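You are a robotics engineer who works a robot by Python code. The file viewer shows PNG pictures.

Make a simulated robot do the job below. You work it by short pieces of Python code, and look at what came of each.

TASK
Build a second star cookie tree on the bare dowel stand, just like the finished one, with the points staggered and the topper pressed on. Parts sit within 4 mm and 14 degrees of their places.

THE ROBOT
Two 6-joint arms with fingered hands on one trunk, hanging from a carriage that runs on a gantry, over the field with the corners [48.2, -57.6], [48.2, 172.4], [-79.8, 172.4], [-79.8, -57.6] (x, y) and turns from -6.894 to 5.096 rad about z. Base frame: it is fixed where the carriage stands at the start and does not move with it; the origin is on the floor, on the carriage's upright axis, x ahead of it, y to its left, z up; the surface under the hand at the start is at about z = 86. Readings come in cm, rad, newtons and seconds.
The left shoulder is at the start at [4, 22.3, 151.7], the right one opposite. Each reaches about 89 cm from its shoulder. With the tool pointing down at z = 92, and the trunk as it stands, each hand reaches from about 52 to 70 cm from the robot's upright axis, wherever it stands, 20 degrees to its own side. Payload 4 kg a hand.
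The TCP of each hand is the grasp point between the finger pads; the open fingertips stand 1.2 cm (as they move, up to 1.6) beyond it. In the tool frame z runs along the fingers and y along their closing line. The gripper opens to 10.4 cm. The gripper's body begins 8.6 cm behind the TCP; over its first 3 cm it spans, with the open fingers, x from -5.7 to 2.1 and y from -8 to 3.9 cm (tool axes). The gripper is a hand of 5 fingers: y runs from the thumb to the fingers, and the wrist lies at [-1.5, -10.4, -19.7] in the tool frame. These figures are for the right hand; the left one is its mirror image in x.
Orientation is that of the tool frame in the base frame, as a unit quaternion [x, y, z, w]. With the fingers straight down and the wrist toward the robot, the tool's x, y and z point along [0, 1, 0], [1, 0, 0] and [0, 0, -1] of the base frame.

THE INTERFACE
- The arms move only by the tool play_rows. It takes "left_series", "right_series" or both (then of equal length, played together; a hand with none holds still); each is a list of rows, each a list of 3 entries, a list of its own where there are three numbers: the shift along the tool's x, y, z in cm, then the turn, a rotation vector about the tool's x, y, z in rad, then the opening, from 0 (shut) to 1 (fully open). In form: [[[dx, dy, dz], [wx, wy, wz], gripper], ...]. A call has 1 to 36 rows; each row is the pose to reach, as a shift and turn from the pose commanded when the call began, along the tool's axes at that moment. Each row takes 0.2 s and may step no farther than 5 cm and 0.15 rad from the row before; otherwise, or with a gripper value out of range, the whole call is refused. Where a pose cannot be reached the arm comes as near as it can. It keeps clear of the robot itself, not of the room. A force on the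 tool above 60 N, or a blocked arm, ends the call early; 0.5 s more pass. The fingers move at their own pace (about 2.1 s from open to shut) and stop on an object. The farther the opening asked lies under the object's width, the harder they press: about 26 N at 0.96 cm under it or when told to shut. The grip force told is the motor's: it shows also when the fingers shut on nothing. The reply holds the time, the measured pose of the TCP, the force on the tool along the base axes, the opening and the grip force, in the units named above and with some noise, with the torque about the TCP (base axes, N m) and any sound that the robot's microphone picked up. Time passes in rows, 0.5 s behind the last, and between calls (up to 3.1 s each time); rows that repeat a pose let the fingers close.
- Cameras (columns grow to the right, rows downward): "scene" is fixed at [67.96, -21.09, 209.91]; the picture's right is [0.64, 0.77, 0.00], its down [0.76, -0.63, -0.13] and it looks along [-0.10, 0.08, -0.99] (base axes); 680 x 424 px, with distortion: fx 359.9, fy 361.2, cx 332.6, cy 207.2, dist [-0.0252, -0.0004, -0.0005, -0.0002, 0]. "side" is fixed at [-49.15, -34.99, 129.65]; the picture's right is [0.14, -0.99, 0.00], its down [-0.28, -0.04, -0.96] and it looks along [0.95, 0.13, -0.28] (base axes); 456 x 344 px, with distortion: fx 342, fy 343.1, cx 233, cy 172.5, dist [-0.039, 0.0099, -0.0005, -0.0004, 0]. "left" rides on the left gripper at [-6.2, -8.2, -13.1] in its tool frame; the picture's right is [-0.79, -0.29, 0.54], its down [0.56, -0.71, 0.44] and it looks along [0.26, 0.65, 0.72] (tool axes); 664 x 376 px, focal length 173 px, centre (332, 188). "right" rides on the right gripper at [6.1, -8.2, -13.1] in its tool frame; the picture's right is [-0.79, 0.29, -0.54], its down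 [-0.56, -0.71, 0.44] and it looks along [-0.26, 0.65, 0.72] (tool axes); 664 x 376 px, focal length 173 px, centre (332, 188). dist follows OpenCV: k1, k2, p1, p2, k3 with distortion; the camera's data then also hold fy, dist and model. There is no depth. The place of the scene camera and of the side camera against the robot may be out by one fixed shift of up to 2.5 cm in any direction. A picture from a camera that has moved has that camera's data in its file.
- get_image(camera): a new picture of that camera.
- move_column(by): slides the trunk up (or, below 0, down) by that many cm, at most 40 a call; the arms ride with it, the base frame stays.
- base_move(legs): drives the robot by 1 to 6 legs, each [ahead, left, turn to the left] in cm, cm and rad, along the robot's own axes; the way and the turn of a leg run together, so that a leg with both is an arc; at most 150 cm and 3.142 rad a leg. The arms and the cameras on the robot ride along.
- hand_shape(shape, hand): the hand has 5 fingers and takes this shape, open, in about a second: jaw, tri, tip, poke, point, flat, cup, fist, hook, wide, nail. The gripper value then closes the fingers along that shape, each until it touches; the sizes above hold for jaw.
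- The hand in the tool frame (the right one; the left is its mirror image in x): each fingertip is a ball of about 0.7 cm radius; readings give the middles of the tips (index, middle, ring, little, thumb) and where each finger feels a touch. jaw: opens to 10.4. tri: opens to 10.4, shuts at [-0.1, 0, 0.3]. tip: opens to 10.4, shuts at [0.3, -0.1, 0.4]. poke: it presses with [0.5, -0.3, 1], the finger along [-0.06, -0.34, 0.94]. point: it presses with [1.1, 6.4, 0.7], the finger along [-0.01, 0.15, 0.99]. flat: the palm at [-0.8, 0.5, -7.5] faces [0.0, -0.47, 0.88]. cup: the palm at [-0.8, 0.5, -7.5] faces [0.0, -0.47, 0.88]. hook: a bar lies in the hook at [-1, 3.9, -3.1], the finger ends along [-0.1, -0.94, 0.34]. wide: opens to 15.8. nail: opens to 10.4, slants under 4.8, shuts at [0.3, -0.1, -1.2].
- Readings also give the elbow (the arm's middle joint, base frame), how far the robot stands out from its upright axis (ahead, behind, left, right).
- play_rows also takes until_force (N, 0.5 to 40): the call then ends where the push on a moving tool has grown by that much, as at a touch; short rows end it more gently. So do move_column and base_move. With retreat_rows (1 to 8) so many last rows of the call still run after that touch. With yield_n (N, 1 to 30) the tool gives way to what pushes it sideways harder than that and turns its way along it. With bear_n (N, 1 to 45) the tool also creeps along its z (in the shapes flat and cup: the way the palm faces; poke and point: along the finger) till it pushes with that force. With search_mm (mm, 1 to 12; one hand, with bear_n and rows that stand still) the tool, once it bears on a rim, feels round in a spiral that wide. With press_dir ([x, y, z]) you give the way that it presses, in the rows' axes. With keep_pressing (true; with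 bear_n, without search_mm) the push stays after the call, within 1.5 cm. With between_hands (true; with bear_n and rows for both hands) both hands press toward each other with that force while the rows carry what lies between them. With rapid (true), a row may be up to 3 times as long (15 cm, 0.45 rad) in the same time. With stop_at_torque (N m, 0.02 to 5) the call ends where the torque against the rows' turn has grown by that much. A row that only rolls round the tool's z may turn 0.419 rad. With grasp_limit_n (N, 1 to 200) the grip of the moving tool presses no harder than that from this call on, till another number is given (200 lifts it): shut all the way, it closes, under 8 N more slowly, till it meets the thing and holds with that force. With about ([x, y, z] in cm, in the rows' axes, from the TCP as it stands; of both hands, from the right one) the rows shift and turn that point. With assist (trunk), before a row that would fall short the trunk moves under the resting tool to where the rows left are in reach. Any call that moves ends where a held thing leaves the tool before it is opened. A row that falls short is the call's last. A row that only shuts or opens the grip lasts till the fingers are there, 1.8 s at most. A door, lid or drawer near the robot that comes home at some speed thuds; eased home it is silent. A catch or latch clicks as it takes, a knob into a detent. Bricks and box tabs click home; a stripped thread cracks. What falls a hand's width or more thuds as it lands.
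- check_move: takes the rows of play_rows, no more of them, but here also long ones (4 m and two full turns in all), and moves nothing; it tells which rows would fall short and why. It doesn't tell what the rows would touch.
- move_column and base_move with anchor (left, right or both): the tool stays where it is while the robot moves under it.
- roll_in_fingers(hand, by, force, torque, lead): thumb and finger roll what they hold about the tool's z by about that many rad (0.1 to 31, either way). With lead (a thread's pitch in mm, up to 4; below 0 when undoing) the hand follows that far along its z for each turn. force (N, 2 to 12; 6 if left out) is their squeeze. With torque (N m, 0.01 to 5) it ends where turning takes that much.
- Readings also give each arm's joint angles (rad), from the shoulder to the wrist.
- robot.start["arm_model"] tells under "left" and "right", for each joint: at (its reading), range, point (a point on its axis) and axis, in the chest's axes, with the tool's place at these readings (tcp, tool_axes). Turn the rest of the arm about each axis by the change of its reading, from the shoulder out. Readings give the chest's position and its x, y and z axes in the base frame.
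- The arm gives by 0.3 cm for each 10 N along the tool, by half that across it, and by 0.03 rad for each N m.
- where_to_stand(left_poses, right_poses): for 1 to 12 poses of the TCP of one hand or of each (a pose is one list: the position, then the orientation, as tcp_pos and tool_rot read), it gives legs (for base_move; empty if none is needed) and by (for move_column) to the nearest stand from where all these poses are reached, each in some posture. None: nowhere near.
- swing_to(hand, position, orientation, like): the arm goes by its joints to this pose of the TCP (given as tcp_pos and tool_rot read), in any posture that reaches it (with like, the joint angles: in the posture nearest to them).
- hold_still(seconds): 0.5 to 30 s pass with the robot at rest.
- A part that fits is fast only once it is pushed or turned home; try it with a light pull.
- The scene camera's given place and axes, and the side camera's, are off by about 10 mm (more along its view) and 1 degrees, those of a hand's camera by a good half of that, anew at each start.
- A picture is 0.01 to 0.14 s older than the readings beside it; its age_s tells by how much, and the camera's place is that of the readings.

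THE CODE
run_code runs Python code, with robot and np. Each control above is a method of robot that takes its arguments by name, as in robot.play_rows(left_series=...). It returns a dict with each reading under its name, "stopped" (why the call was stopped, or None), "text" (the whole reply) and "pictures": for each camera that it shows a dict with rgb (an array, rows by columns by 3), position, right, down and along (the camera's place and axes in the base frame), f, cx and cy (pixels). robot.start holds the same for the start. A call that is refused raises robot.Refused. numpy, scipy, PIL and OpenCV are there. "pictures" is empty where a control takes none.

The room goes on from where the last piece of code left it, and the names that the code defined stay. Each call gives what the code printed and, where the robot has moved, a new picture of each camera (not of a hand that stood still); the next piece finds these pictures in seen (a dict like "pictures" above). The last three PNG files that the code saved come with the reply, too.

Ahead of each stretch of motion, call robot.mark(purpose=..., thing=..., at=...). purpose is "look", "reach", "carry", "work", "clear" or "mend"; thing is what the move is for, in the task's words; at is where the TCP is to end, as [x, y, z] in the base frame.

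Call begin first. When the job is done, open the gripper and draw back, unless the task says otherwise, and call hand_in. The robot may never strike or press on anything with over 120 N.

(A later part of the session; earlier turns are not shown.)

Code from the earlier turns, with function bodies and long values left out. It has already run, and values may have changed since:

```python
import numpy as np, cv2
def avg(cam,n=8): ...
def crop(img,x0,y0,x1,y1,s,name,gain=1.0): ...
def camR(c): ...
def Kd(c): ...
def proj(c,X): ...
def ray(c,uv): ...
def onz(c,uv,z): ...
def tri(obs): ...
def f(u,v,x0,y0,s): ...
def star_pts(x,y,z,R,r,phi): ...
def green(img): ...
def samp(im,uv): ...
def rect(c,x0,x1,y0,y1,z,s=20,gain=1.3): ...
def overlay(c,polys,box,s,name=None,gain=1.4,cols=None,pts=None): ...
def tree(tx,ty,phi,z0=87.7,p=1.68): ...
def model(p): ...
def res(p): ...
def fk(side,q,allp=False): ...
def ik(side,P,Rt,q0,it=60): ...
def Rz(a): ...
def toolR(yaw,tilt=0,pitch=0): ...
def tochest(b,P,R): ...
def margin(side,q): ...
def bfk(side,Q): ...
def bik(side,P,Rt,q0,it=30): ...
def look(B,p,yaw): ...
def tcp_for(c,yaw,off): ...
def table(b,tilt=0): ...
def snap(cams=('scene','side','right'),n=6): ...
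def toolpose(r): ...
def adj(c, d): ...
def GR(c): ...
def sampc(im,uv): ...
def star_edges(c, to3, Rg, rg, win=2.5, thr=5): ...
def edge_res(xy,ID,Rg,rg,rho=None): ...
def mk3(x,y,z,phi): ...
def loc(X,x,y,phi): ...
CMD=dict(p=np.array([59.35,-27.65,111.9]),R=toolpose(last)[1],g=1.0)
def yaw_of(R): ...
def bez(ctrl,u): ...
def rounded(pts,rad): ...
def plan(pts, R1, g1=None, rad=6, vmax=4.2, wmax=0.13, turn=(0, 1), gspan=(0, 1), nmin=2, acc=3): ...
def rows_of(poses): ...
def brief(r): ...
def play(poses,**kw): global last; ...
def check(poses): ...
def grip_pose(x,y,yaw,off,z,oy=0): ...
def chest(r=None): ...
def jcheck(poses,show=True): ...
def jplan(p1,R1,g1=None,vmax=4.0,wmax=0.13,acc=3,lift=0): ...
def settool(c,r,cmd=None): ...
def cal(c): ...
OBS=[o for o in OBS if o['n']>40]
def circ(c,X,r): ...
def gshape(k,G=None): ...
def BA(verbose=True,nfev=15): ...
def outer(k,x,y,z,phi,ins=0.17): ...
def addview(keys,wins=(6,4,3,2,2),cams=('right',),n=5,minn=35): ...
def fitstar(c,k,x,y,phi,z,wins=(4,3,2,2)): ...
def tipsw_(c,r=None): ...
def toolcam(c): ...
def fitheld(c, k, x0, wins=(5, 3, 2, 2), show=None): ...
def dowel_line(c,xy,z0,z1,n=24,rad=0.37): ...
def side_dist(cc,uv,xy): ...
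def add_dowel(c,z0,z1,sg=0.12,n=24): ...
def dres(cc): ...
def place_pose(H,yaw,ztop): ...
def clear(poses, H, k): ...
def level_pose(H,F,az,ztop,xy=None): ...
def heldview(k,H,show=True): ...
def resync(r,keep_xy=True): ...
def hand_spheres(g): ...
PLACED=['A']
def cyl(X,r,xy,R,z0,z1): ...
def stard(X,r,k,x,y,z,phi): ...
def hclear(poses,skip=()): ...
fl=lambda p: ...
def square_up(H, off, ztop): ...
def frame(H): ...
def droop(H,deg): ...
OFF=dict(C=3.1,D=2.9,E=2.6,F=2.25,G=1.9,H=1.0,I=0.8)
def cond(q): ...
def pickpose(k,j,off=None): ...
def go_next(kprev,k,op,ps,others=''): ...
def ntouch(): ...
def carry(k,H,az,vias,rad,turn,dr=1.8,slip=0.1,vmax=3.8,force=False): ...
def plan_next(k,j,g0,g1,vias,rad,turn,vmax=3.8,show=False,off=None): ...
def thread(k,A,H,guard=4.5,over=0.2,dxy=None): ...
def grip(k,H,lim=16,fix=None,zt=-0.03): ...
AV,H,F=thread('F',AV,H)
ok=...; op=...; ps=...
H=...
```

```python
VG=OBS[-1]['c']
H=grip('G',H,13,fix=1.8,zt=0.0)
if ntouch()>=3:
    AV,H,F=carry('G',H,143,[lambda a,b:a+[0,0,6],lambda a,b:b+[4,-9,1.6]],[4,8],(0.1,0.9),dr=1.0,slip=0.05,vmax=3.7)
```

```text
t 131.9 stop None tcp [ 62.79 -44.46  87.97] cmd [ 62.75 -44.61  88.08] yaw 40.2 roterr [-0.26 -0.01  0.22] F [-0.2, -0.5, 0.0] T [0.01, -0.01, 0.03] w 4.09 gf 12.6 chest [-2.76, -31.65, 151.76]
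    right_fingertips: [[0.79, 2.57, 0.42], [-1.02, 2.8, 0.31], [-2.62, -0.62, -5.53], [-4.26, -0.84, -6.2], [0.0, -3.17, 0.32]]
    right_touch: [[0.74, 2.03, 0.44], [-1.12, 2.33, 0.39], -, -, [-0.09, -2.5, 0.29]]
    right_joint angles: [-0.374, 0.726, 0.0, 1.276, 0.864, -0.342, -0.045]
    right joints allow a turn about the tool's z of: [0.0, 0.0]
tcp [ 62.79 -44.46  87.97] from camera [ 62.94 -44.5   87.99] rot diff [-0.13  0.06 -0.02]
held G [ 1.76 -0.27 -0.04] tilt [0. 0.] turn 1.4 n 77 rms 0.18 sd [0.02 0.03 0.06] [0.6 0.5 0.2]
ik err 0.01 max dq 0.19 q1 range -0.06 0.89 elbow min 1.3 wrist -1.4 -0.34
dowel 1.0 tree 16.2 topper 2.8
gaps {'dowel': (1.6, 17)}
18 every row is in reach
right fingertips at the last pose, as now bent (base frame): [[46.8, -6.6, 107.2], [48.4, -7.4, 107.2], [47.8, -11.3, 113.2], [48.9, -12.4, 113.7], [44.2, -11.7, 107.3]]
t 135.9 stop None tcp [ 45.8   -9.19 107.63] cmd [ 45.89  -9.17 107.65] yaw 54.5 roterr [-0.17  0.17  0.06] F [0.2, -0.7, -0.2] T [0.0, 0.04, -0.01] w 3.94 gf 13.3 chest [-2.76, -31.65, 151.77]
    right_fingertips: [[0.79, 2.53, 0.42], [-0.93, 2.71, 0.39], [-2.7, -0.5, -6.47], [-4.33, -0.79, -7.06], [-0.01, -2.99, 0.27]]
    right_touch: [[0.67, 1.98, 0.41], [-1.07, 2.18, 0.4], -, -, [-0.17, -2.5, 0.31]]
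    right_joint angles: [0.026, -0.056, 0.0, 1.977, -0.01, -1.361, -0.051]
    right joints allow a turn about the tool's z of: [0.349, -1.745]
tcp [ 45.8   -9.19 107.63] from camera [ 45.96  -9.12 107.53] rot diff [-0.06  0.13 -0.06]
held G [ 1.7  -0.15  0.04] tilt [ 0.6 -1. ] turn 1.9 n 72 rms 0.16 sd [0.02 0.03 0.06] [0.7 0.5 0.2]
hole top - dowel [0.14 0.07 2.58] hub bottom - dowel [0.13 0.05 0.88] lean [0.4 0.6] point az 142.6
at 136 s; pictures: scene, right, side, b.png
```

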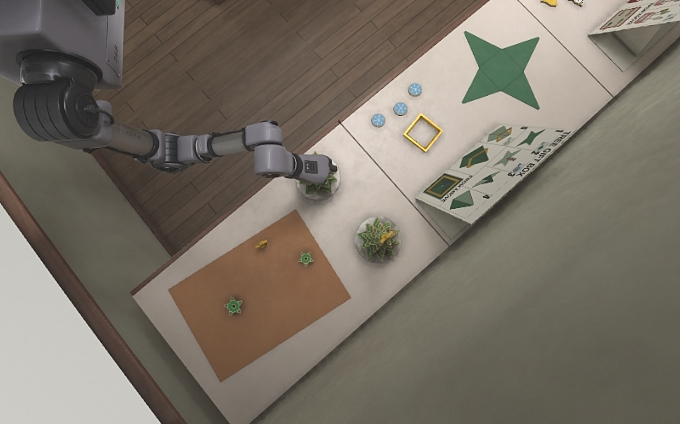

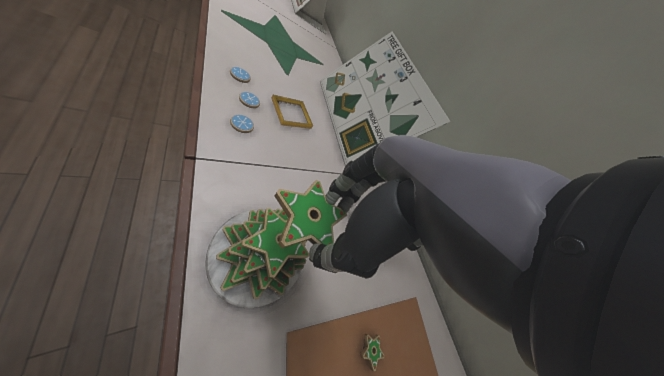

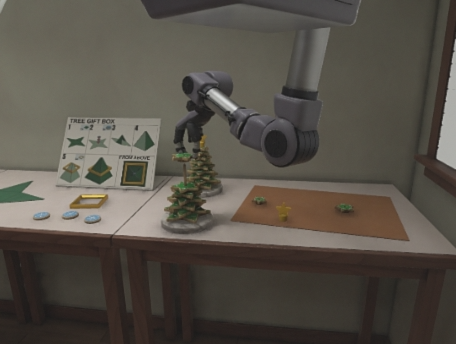

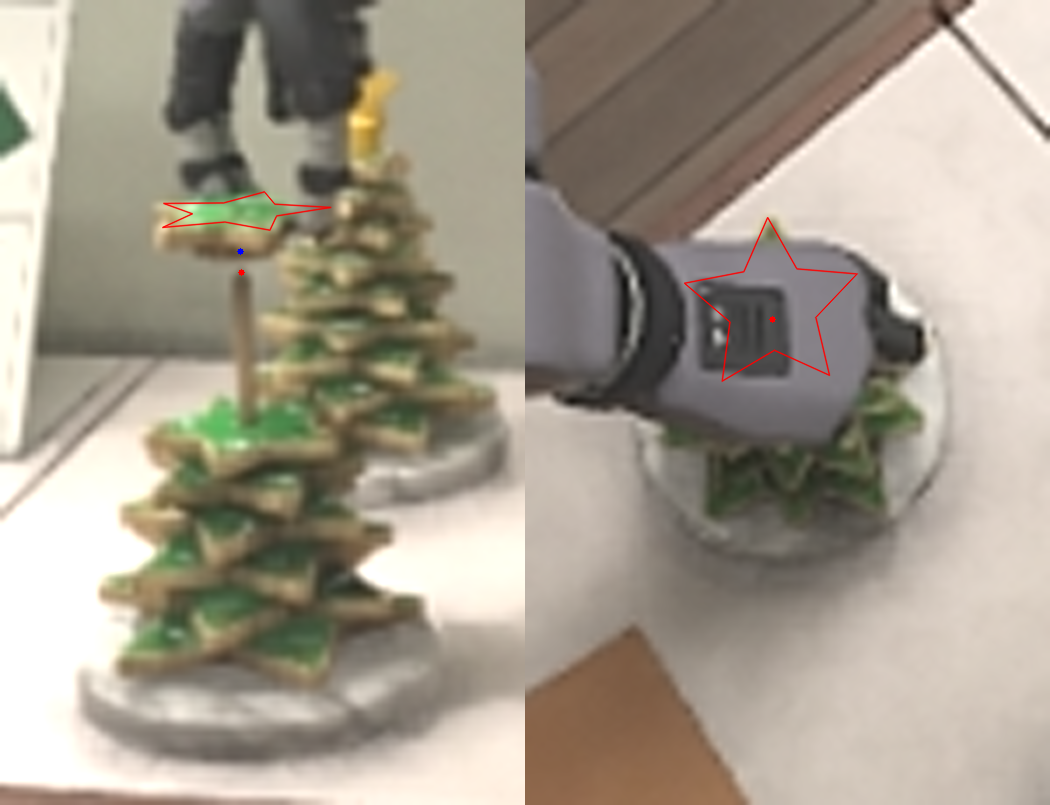

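```python
PITCH=1.70
AV,H,F=thread('G',AV,H,over=0.17)
```

```text
shift [-0.12 -0.09  0.  ] down 7.71
gaps {'dowel': (-0.1, 5), 'D*': (3.8, 18), 'E*': (2.1, 18), 'F*': (0.4, 18)}
t 140.0 stop None tcp [45.92 -9.26 99.98] cmd [45.77 -9.26 99.94] yaw 54.7 roterr [-0.04 -0.2   0.31] F [-1.5, -0.1, 2.2] T [-0.01, 0.0, 0.0] w 3.94 gf 13.4 chest [-2.76, -31.65, 151.77]
    right_fingertips: [[0.81, 2.43, 0.38], [-0.93, 2.71, 0.39], [-2.7, -0.5, -6.47], [-4.33, -0.79, -7.06], [0.09, -2.93, 0.33]]
    right_touch: [[0.69, 2.08, 0.41], [-1.08, 2.2, 0.39], -, -, [-0.13, -2.49, 0.27]]
    right_joint angles: [-0.035, -0.045, 0.0, 1.789, 0.0, -1.098, -0.049]
    right joints allow a turn about the tool's z of: [0.524, -2.094]
tcp [45.92 -9.26 99.98] from camera [45.83 -9.27 99.91] rot diff [ 0.02 -0.14  0.22]
held G [ 1.69 -0.15  0.02] tilt [ 0.3 -0.7] turn 2.0 n 70 rms 0.18 sd [0.02 0.03 0.06] [0.6 0.5 0.2]
hole top - dowel [ 0.13 -0.05 -5.05] hub bottom - dowel [ 0.14 -0.04 -6.74] lean [-0.1 -0.5] point az 142.6
at 140 s; pictures: scene, right, side, b.png
```

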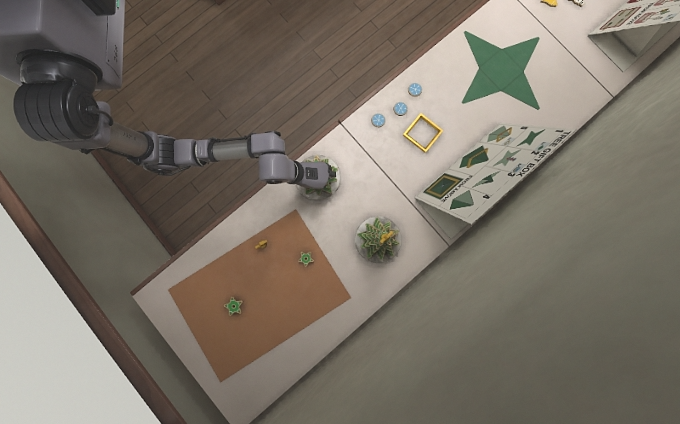

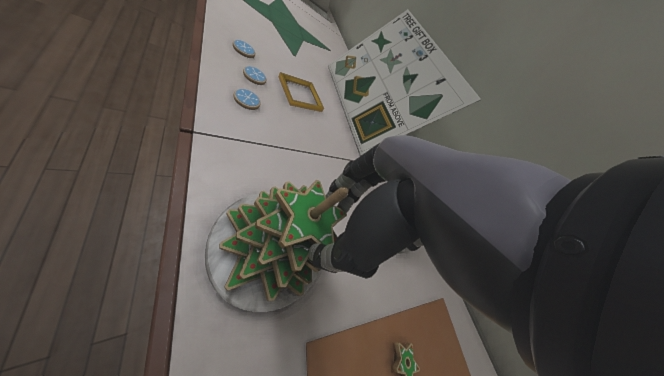

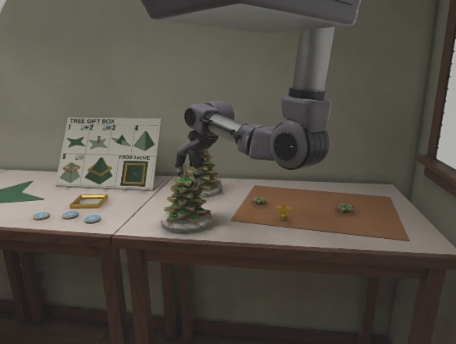

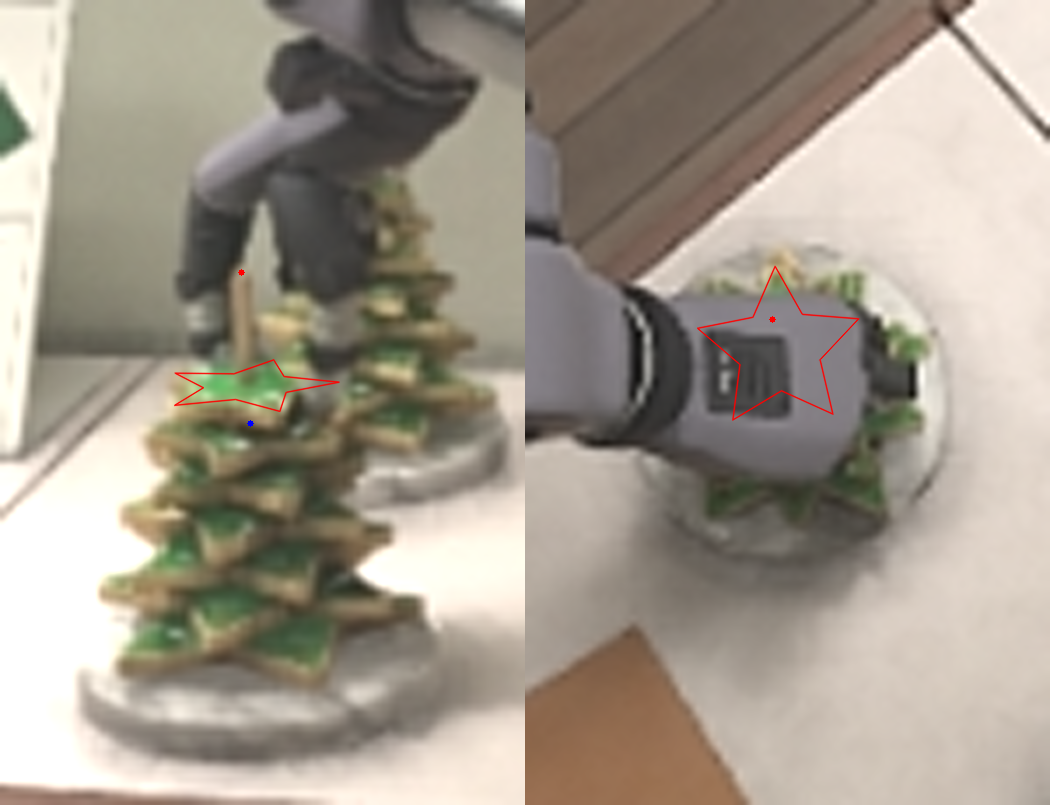

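```python
PLACED.append('G'); OFF['H']=1.5; ZG=88.0
op,ps,ok=plan_next('H',1,0.61,0.58,[lambda a,b:a+[0.3,-0.2,2.8],lambda a,b:a+[11,-10,1.5],lambda a,b:b+[0,0,6]],[1.8,8,4],(0.15,0.82),vmax=3.8)
if ok: H=go_next('G','H',op,ps)
```

```text
[ 59.09 -59.94  88.  ] -9.3
ik err 0.01 max dq 0.19 q1 range -0.05 0.92 elbow min 1.19 wrist -1.17 -0.4
gaps {'dowel': (2.3, 0), 'D*': (3.8, 0), 'E*': (2.2, 0), 'F*': (0.4, 0), 'G*': (0.6, 0), 'H': (0.6, 21)}
22 every row is in reach
right fingertips at the last pose, as now bent (base frame): [[61.7, -59.5, 87.6], [61.7, -61.3, 87.6], [58.3, -62.5, 94.5], [57.8, -64.0, 95.0], [56.3, -59.3, 87.7]]
t 141.6 stop None tcp [45.92 -9.27 99.93] cmd [45.77 -9.26 99.99] yaw 54.7 roterr [-0.04 -0.2   0.31] F [-0.1, -0.2, -0.1] T [0.01, -0.01, 0.03] w 6.36 gf 0.0 chest [-2.76, -31.65, 151.76]
    right_fingertips: [[0.96, 3.8, 0.36], [-1.02, 3.84, 0.4], [-2.61, -0.7, -5.46], [-4.15, -1.0, -6.32], [0.0, -4.0, 0.36]]
    right_joint angles: [-0.035, -0.045, 0.0, 1.787, 0.0, -1.096, -0.049]
    right joints allow a turn about the tool's z of: [0.524, -2.094]
t 146.3 stop None tcp [ 59.16 -60.03  88.23] cmd [ 59.09 -59.94  88.  ] yaw -9.1 roterr [-0.16  0.01  0.17] F [0.6, 0.5, 0.0] T [-0.02, -0.01, 0.0] w 6.15 gf 0.1 chest [-2.76, -31.65, 151.76]
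    right_fingertips: [[0.96, 3.8, 0.36], [-1.02, 3.84, 0.4], [-2.61, -0.7, -5.46], [-4.15, -1.0, -6.32], [-0.02, -3.84, 0.37]]
    right_joint angles: [-0.674, 0.724, 0.0, 1.199, -0.26, -0.401, 1.817]
    right joints allow a turn about the tool's z of: [2.094, -0.175]
tcp [ 59.16 -60.03  88.23] from camera [ 59.29 -59.93  88.16] rot diff [-0.21  0.01  0.05]
H [ 59.42 -58.58] 8.8 0.01 68 0.13
held H [ 1.45 -0.08  0.12] tilt [ 0.1 -0. ] turn 0.2 n 68 rms 0.13 sd [0.02 0.04 0.07] [0.6 0.6 0.3]
at 146 s; pictures: scene, right, side
```

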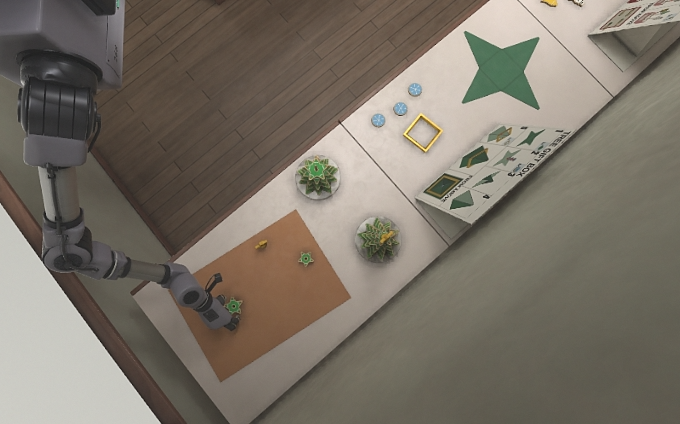

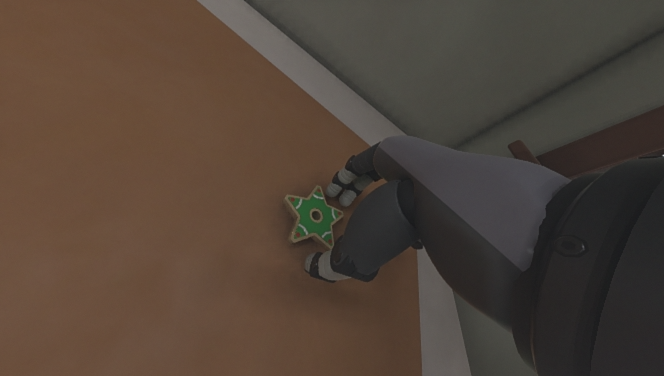

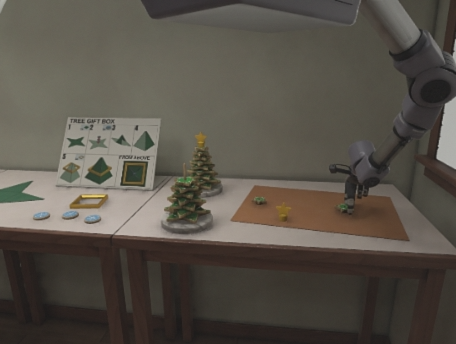

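```python
H=grip('H',H,12,fix=1.45,zt=-0.03)
c=addview('',cams=('right',),n=3)['right']; crop(c['f32'],265,165,385,285,7,'a.png',2.4)
```

```text
t 147.9 stop None tcp [ 59.21 -59.88  87.9 ] cmd [ 59.01 -59.93  87.85] yaw -9.1 roterr [-0.16  0.01  0.17] F [0.5, -0.6, 0.0] T [0.0, -0.01, -0.01] w 3.6 gf 11.6 chest [-2.76, -31.65, 151.76]
    right_fingertips: [[0.82, 2.23, 0.32], [-0.98, 2.46, 0.47], [-2.6, -0.72, -5.71], [-4.16, -0.96, -6.22], [0.08, -2.57, 0.34]]
    right_touch: [[1.01, 1.9, 0.44], [-1.07, 2.0, 0.42], -, -, [-0.1, -2.07, 0.26]]
    right_joint angles: [-0.667, 0.717, 0.0, 1.192, -0.267, -0.398, 1.815]
    right joints allow a turn about the tool's z of: [2.094, -0.175]
tcp [ 59.21 -59.88  87.9 ] from camera [ 59.1  -59.89  87.76] rot diff [-0.08 -0.05  0.09]
held H [ 1.47 -0.22 -0.13] tilt [-0.1  0.1] turn 0.7 n 63 rms 0.12 sd [0.02 0.04 0.07] [0.7 0.6 0.3]
tcp [ 59.21 -59.88  87.9 ] from camera [ 59.1  -59.89  87.76] rot diff [-0.08 -0.05  0.09]
at 148 s; pictures: scene, right, side, a.png
```

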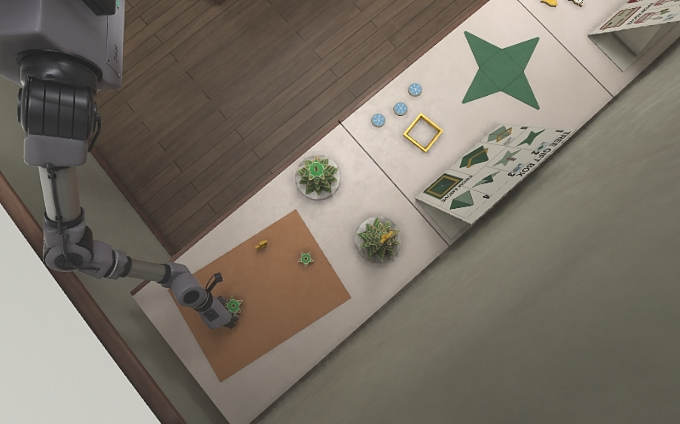

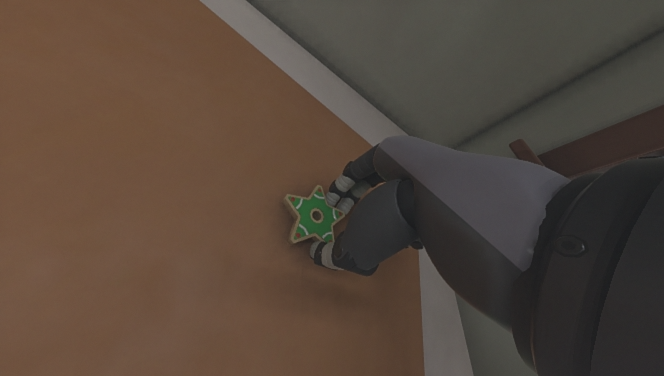

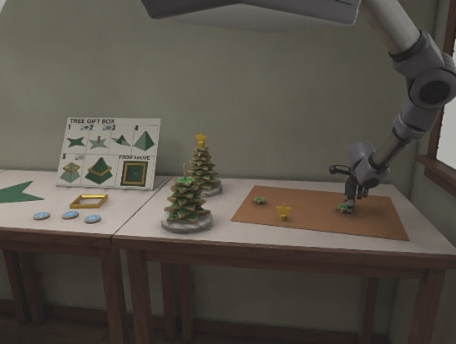

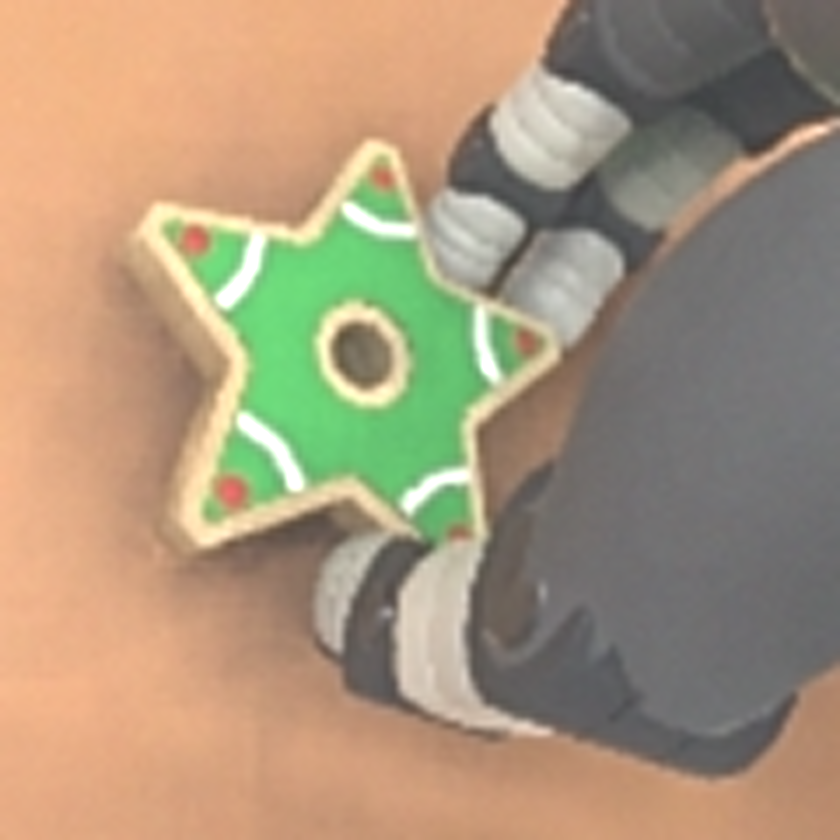

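```python
AV,H,F=carry('H',H,179,[lambda a,b:a+[0,0,5.5],lambda a,b:np.array([58.5,-36,100.5]),lambda a,b:b+[4,-9,1.6]],[3.5,10,7],(0.07,0.92),dr=0.7,slip=0.03,vmax=3.7)
```

```text
ik err 0.01 max dq 0.23 q1 range 0.14 0.96 elbow min 1.21 wrist -1.51 -0.41
dowel 1.0 tree 16.8 topper 4.6
gaps {'dowel': (1.5, 20)}
21 every row is in reach
right fingertips at the last pose, as now bent (base frame): [[45.1, -5.9, 107.1], [46.9, -5.7, 107.1], [48.5, -8.9, 113.2], [50.1, -9.2, 113.8], [45.9, -10.8, 107.2]]
t 152.4 stop None tcp [ 45.88  -8.15 107.57] cmd [ 45.78  -8.19 107.57] yaw 89.9 roterr [-0.03 -0.06  0.23] F [-0.1, 0.1, -0.9] T [0.03, -0.01, 0.02] w 3.48 gf 12.8 chest [-2.77, -31.65, 151.77]
    right_fingertips: [[0.7, 2.24, 0.43], [-0.98, 2.46, 0.47], [-2.71, -0.43, -6.63], [-4.23, -0.65, -7.04], [0.08, -2.57, 0.34]]
    right_touch: [[0.89, 1.8, 0.44], [-1.09, 2.05, 0.33], -, -, [-0.06, -2.08, 0.33]]
    right_joint angles: [0.108, 0.145, 0.0, 1.925, 0.511, -1.485, -0.525]
    right joints allow a turn about the tool's z of: [0.873, -1.047]
tcp [ 45.88  -8.15 107.57] from camera [ 45.84  -8.3  107.4 ] rot diff [ 0.1  -0.05  0.12]
held H [ 1.38 -0.1  -0.04] tilt [-0.2 -0.3] turn 0.3 n 54 rms 0.15 sd [0.03 0.06 0.1 ] [1.2 0.8 0.4]
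hole top - dowel [0.21 0.04 2.54] hub bottom - dowel [0.2  0.04 0.84] lean [0.3 0. ] point az 179.5
at 152 s; pictures: scene, right, side, b.png
```

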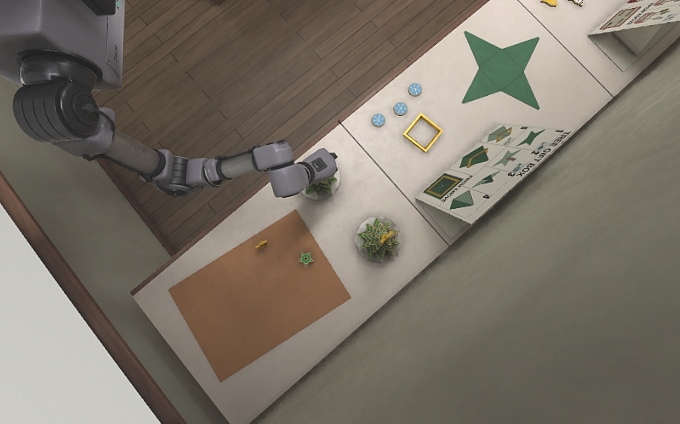

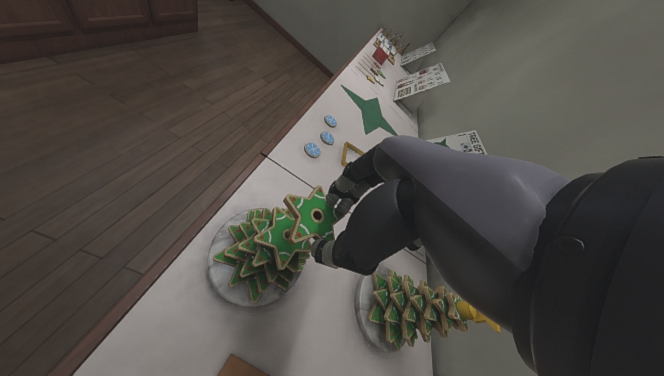

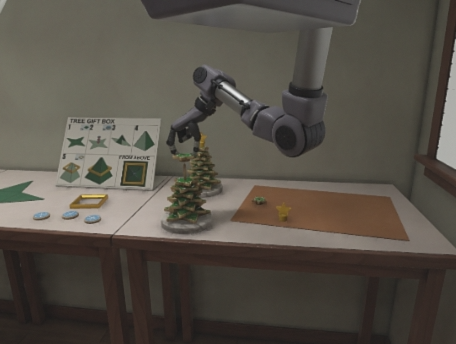

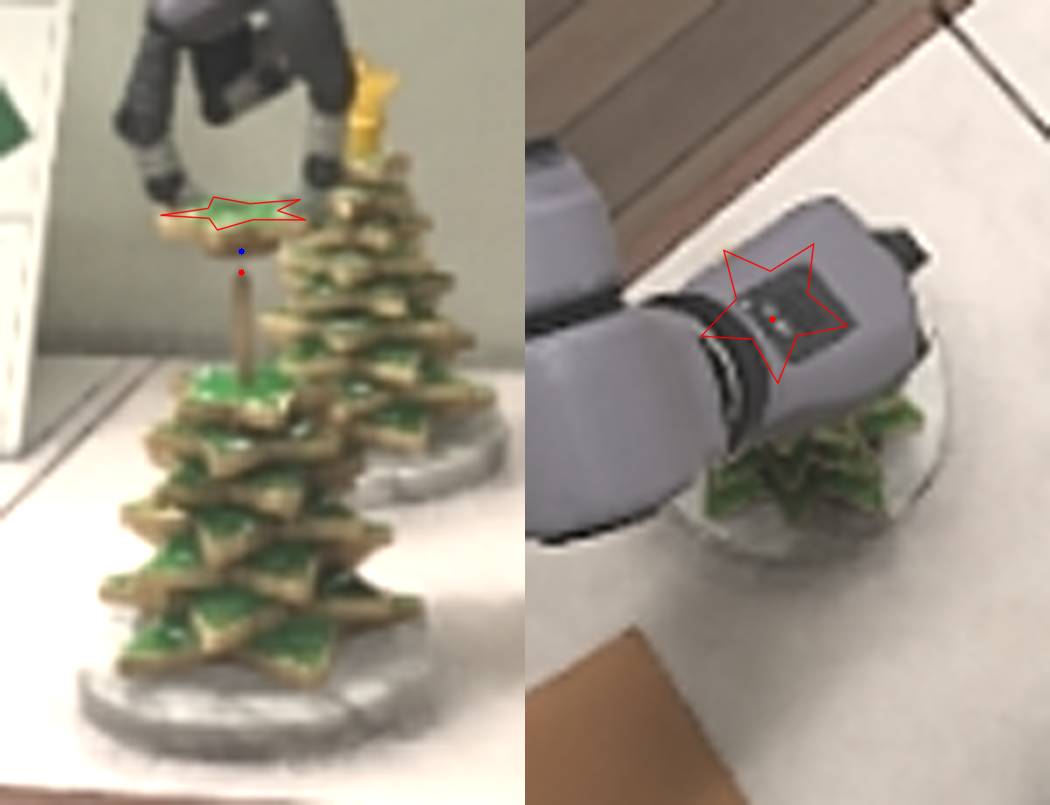

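```python
PITCH=1.695
AV,H,F=thread('H',AV,H,over=0.2)
```

```text
shift [-0.13 -0.1   0.01] down 6.04
gaps {'dowel': (-0.3, 14), 'E*': (3.7, 14), 'F*': (2.0, 14), 'G*': (0.3, 14)}
t 155.6 stop None tcp [ 45.7   -8.26 101.56] cmd [ 45.65  -8.28 101.53] yaw 89.9 roterr [-0.04  0.16  0.23] F [-0.5, 0.0, 2.3] T [0.04, 0.01, 0.01] w 3.48 gf 12.7 chest [-2.75, -31.64, 151.77]
    right_fingertips: [[0.7, 2.24, 0.43], [-0.98, 2.46, 0.47], [-2.71, -0.43, -6.63], [-4.23, -0.65, -7.04], [0.08, -2.57, 0.34]]
    right_touch: [[0.88, 1.85, 0.41], [-1.08, 1.98, 0.4], -, -, [-0.11, -2.04, 0.31]]
    right_joint angles: [0.075, 0.122, 0.0, 1.78, 0.504, -1.328, -0.616]
    right joints allow a turn about the tool's z of: [0.873, -1.396]
tcp [ 45.7   -8.26 101.56] from camera [ 45.66  -8.31 101.65] rot diff [-0.   -0.1   0.05]
held H [ 1.39 -0.12 -0.11] tilt [ 0.6 -0.3] turn 0.4 n 47 rms 0.15 sd [0.03 0.06 0.1 ] [1.1 0.7 0.4]
hole top - dowel [ 0.02 -0.05 -3.27] hub bottom - dowel [ 0.01 -0.07 -4.97] lean [0.2 0.7] point az 179.4
at 156 s; pictures: scene, right, side, b.png
```

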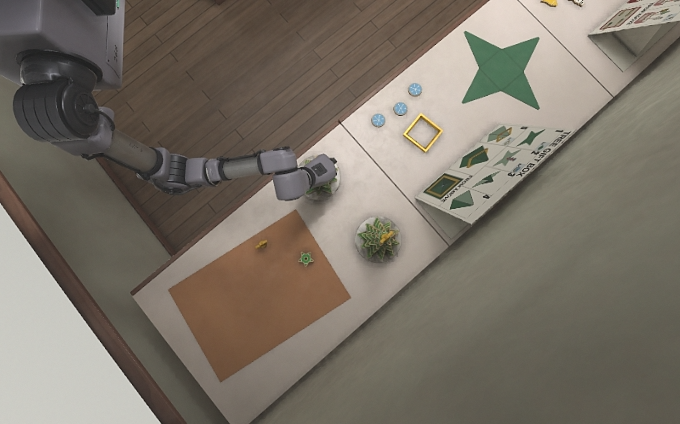

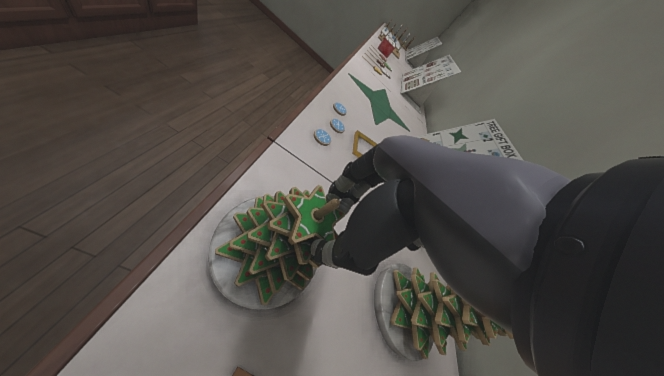

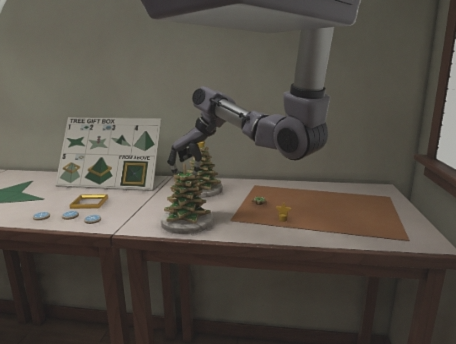

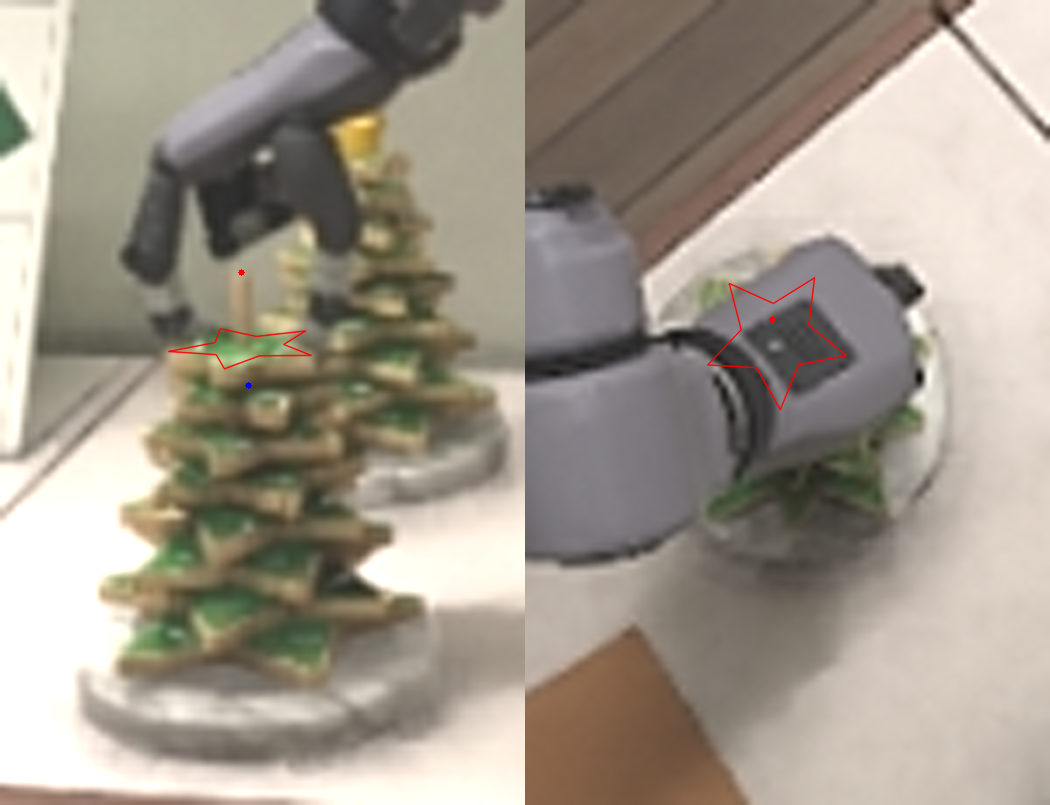

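```python
PLACED.append('H'); OFF['I']=1.33; ZG=88.0
op,ps,ok=plan_next('I',2,0.57,0.53,[lambda a,b:a+[0.3,0,2.8],lambda a,b:a+[11,-7,1.0],lambda a,b:b+[0,0,6.5]],[1.8,7,4.5],(0.2,0.8),vmax=3.6)
if ok: H=go_next('H','I',op,ps)
```

```text
[ 64.31 -29.76  88.  ] 85.8
ik err 0.01 max dq 0.16 q1 range 0.12 0.71 elbow min 0.84 wrist -1.37 -0.94
gaps {'dowel': (2.3, 3), 'E*': (3.7, 0), 'F*': (2.1, 0), 'G*': (0.4, 0), 'H*': (0.5, 0), 'I': (0.5, 14)}
16 every row is in reach
right fingertips at the last pose, as now bent (base frame): [[63.9, -27.5, 87.6], [65.6, -27.3, 87.6], [67.1, -30.3, 94.6], [68.7, -30.7, 95.0], [64.3, -32.3, 87.7]]
t 157.1 stop None tcp [ 45.65  -8.23 101.6 ] cmd [ 45.65  -8.28 101.58] yaw 89.9 roterr [-0.04  0.16  0.23] F [0.0, 0.1, -0.1] T [0.02, -0.01, 0.04] w 5.88 gf 0.1 chest [-2.76, -31.65, 151.76]
    right_fingertips: [[0.87, 3.62, 0.47], [-0.97, 3.6, 0.4], [-2.64, -0.68, -5.61], [-4.2, -1.01, -6.14], [-0.03, -3.86, 0.33]]
    right_joint angles: [0.075, 0.122, 0.0, 1.778, 0.503, -1.328, -0.616]
    right joints allow a turn about the tool's z of: [0.873, -1.396]
t 160.6 stop None tcp [ 64.47 -29.66  88.12] cmd [ 64.31 -29.76  88.  ] yaw 86.2 roterr [0.12 0.11 0.43] F [0.4, 0.2, 0.1] T [0.01, -0.01, -0.01] w 5.57 gf 0.1 chest [-2.76, -31.65, 151.76]
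    right_fingertips: [[0.87, 3.53, 0.44], [-0.93, 3.48, 0.36], [-2.64, -0.68, -5.61], [-4.2, -1.01, -6.14], [-0.02, -3.53, 0.31]]
    right_joint angles: [0.229, 0.614, 0.0, 0.838, 1.332, -0.942, -1.356]
    right joints allow a turn about the tool's z of: [2.793, -0.175]
tcp [ 64.47 -29.66  88.12] from camera [ 64.34 -29.66  88.03] rot diff [0.06 0.06 0.2 ]
I [ 63.11 -29.69] 31.7 -0.01 63 0.14
held I [ 1.27 -0.08  0.15] tilt [-0.1  0.5] turn 0.2 n 64 rms 0.14 sd [0.03 0.06 0.1 ] [0.9 0.8 0.4]
at 161 s; pictures: scene, right, side
```

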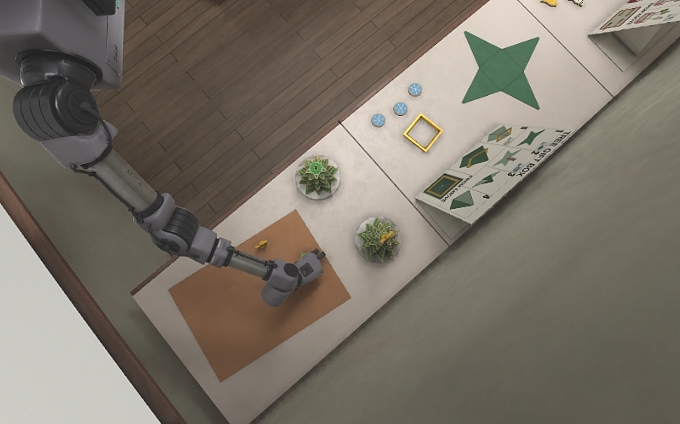

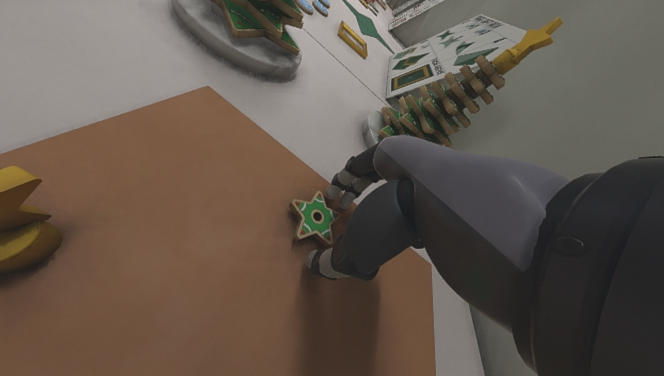

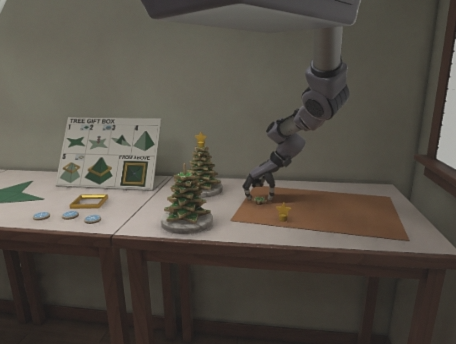

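```python
VI=OBS[-1]['c']
H=grip('I',H,10,fix=1.28,zt=0.06)
c=addview('',cams=('right',),n=3)['right']; crop(c['f32'],265,165,385,285,7,'a.png',2.4)
```

```text
t 162.3 stop None tcp [ 64.46 -29.7   88.02] cmd [ 64.32 -29.84  87.91] yaw 86.2 roterr [0.12 0.11 0.43] F [-1.0, 0.2, 0.1] T [0.0, -0.01, 0.0] w 2.74 gf 6.8 chest [-2.76, -31.64, 151.77]
    right_fingertips: [[0.75, 1.67, 0.57], [-1.08, 1.92, 0.38], [-2.64, -0.68, -5.61], [-4.2, -1.01, -6.14], [-0.11, -2.82, 0.31]]
    right_touch: [[0.6, 1.17, 0.52], -, -, -, [-0.29, -2.11, 0.21]]
    right_joint angles: [0.23, 0.614, 0.0, 0.831, 1.335, -0.942, -1.361]
    right joints allow a turn about the tool's z of: [2.793, -0.175]
tcp [ 64.46 -29.7   88.02] from camera [ 64.39 -29.76  87.94] rot diff [0.01 0.05 0.16]
held I [ 1.37 -0.39  0.01] tilt [0.6 0.1] turn 0.3 n 60 rms 0.13 sd [0.03 0.06 0.1 ] [1.  0.7 0.4]
tcp [ 64.46 -29.7   88.02] from camera [ 64.39 -29.76  87.94] rot diff [0.01 0.05 0.16]
at 162 s; pictures: scene, right, side, a.png
```

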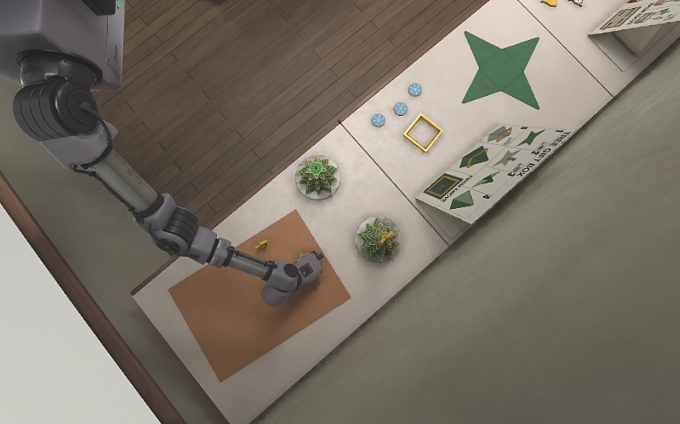

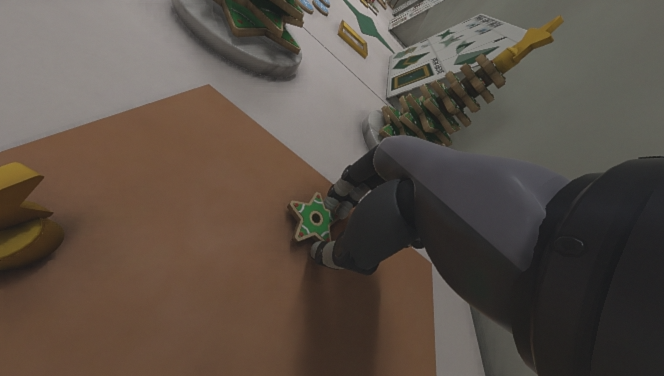

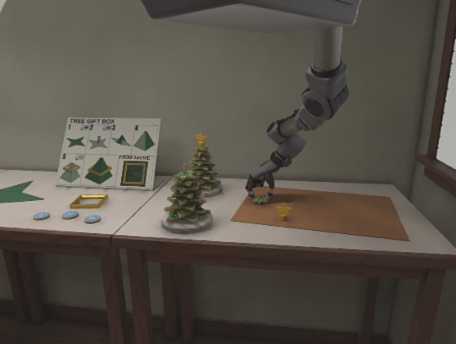

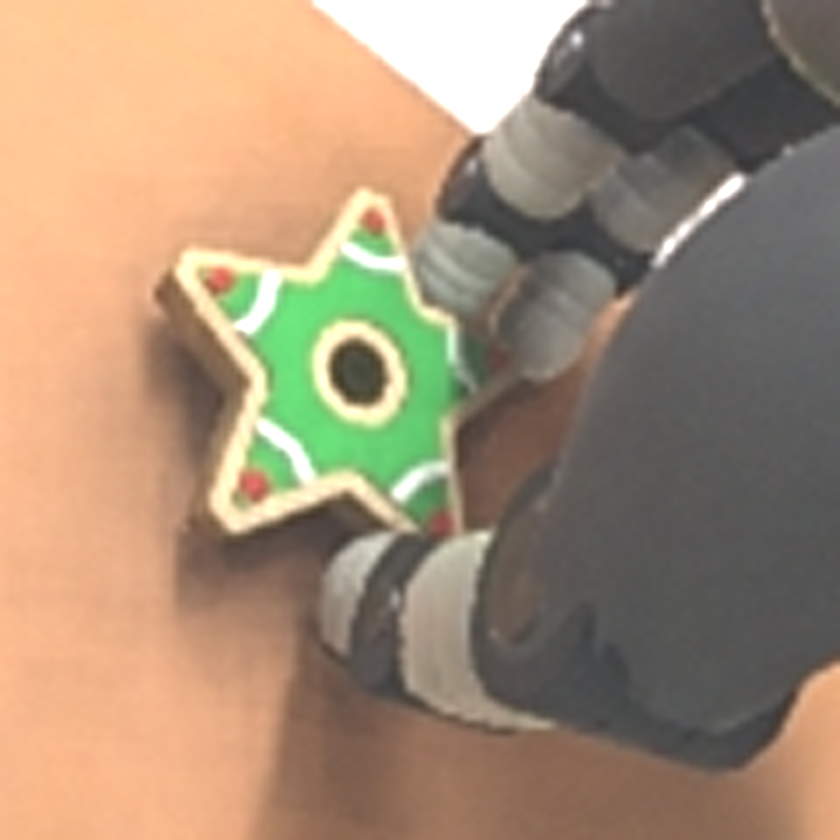

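```python
H[1]+=0.12
AV,H,F=carry('I',H,143,[lambda a,b:a+[0,0,6],lambda a,b:b+[7,-7,1.6]],[4,7],(0.1,0.9),dr=0.3,slip=0.03,vmax=3.5)
if AV: fitheld(AV['right'],'I',H,show='a.png')
```

```text
ik err 0.01 max dq 0.23 q1 range -0.09 0.72 elbow min 0.87 wrist -1.38 -0.89
dowel 1.0 tree 12.9 topper 9.3
gaps {'dowel': (1.6, 15)}
16 every row is in reach
right fingertips at the last pose, as now bent (base frame): [[46.1, -7.2, 107.2], [47.7, -7.9, 107.3], [47.3, -11.1, 113.2], [48.4, -12.3, 113.8], [44.1, -11.3, 107.3]]
t 166.0 stop None tcp [ 45.74  -8.85 107.77] cmd [ 45.57  -8.98 107.71] yaw 53.5 roterr [-0.13  0.11  0.21] F [0.3, -0.3, 0.1] T [0.02, -0.03, 0.03] w 2.59 gf 7.2 chest [-2.76, -31.65, 151.77]
    right_fingertips: [[0.71, 1.74, 0.38], [-1.0, 1.87, 0.4], [-2.65, -0.43, -6.61], [-4.29, -0.73, -6.94], [0.1, -2.51, 0.37]]
    right_touch: [[0.61, 1.23, 0.32], [-0.55, 1.48, 0.44], -, -, [-0.17, -2.0, 0.29]]
    right_joint angles: [0.021, -0.091, 0.0, 1.977, -0.061, -1.346, -0.052]
    right joints allow a turn about the tool's z of: [0.175, -1.745]
tcp [ 45.74  -8.85 107.77] from camera [ 45.52  -8.89 107.62] rot diff [0.12 0.06 0.25]
held I [ 1.41 -0.32  0.08] tilt [ 0.7 -0.9] turn -2.5 n 67 rms 0.13 sd [0.03 0.05 0.08] [0.8 0.7 0.3]
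hole top - dowel [0.04 0.07 2.63] hub bottom - dowel [0.05 0.06 0.93] lean [-0.4  0.7] point az 145.9
held I [ 1.42 -0.32  0.07] tilt [ 0.7 -1. ] turn -2.5 n 67 rms 0.13 sd [0.03 0.05 0.08] [0.8 0.7 0.3]
at 166 s; pictures: scene, right, side, b.png, a.png
```

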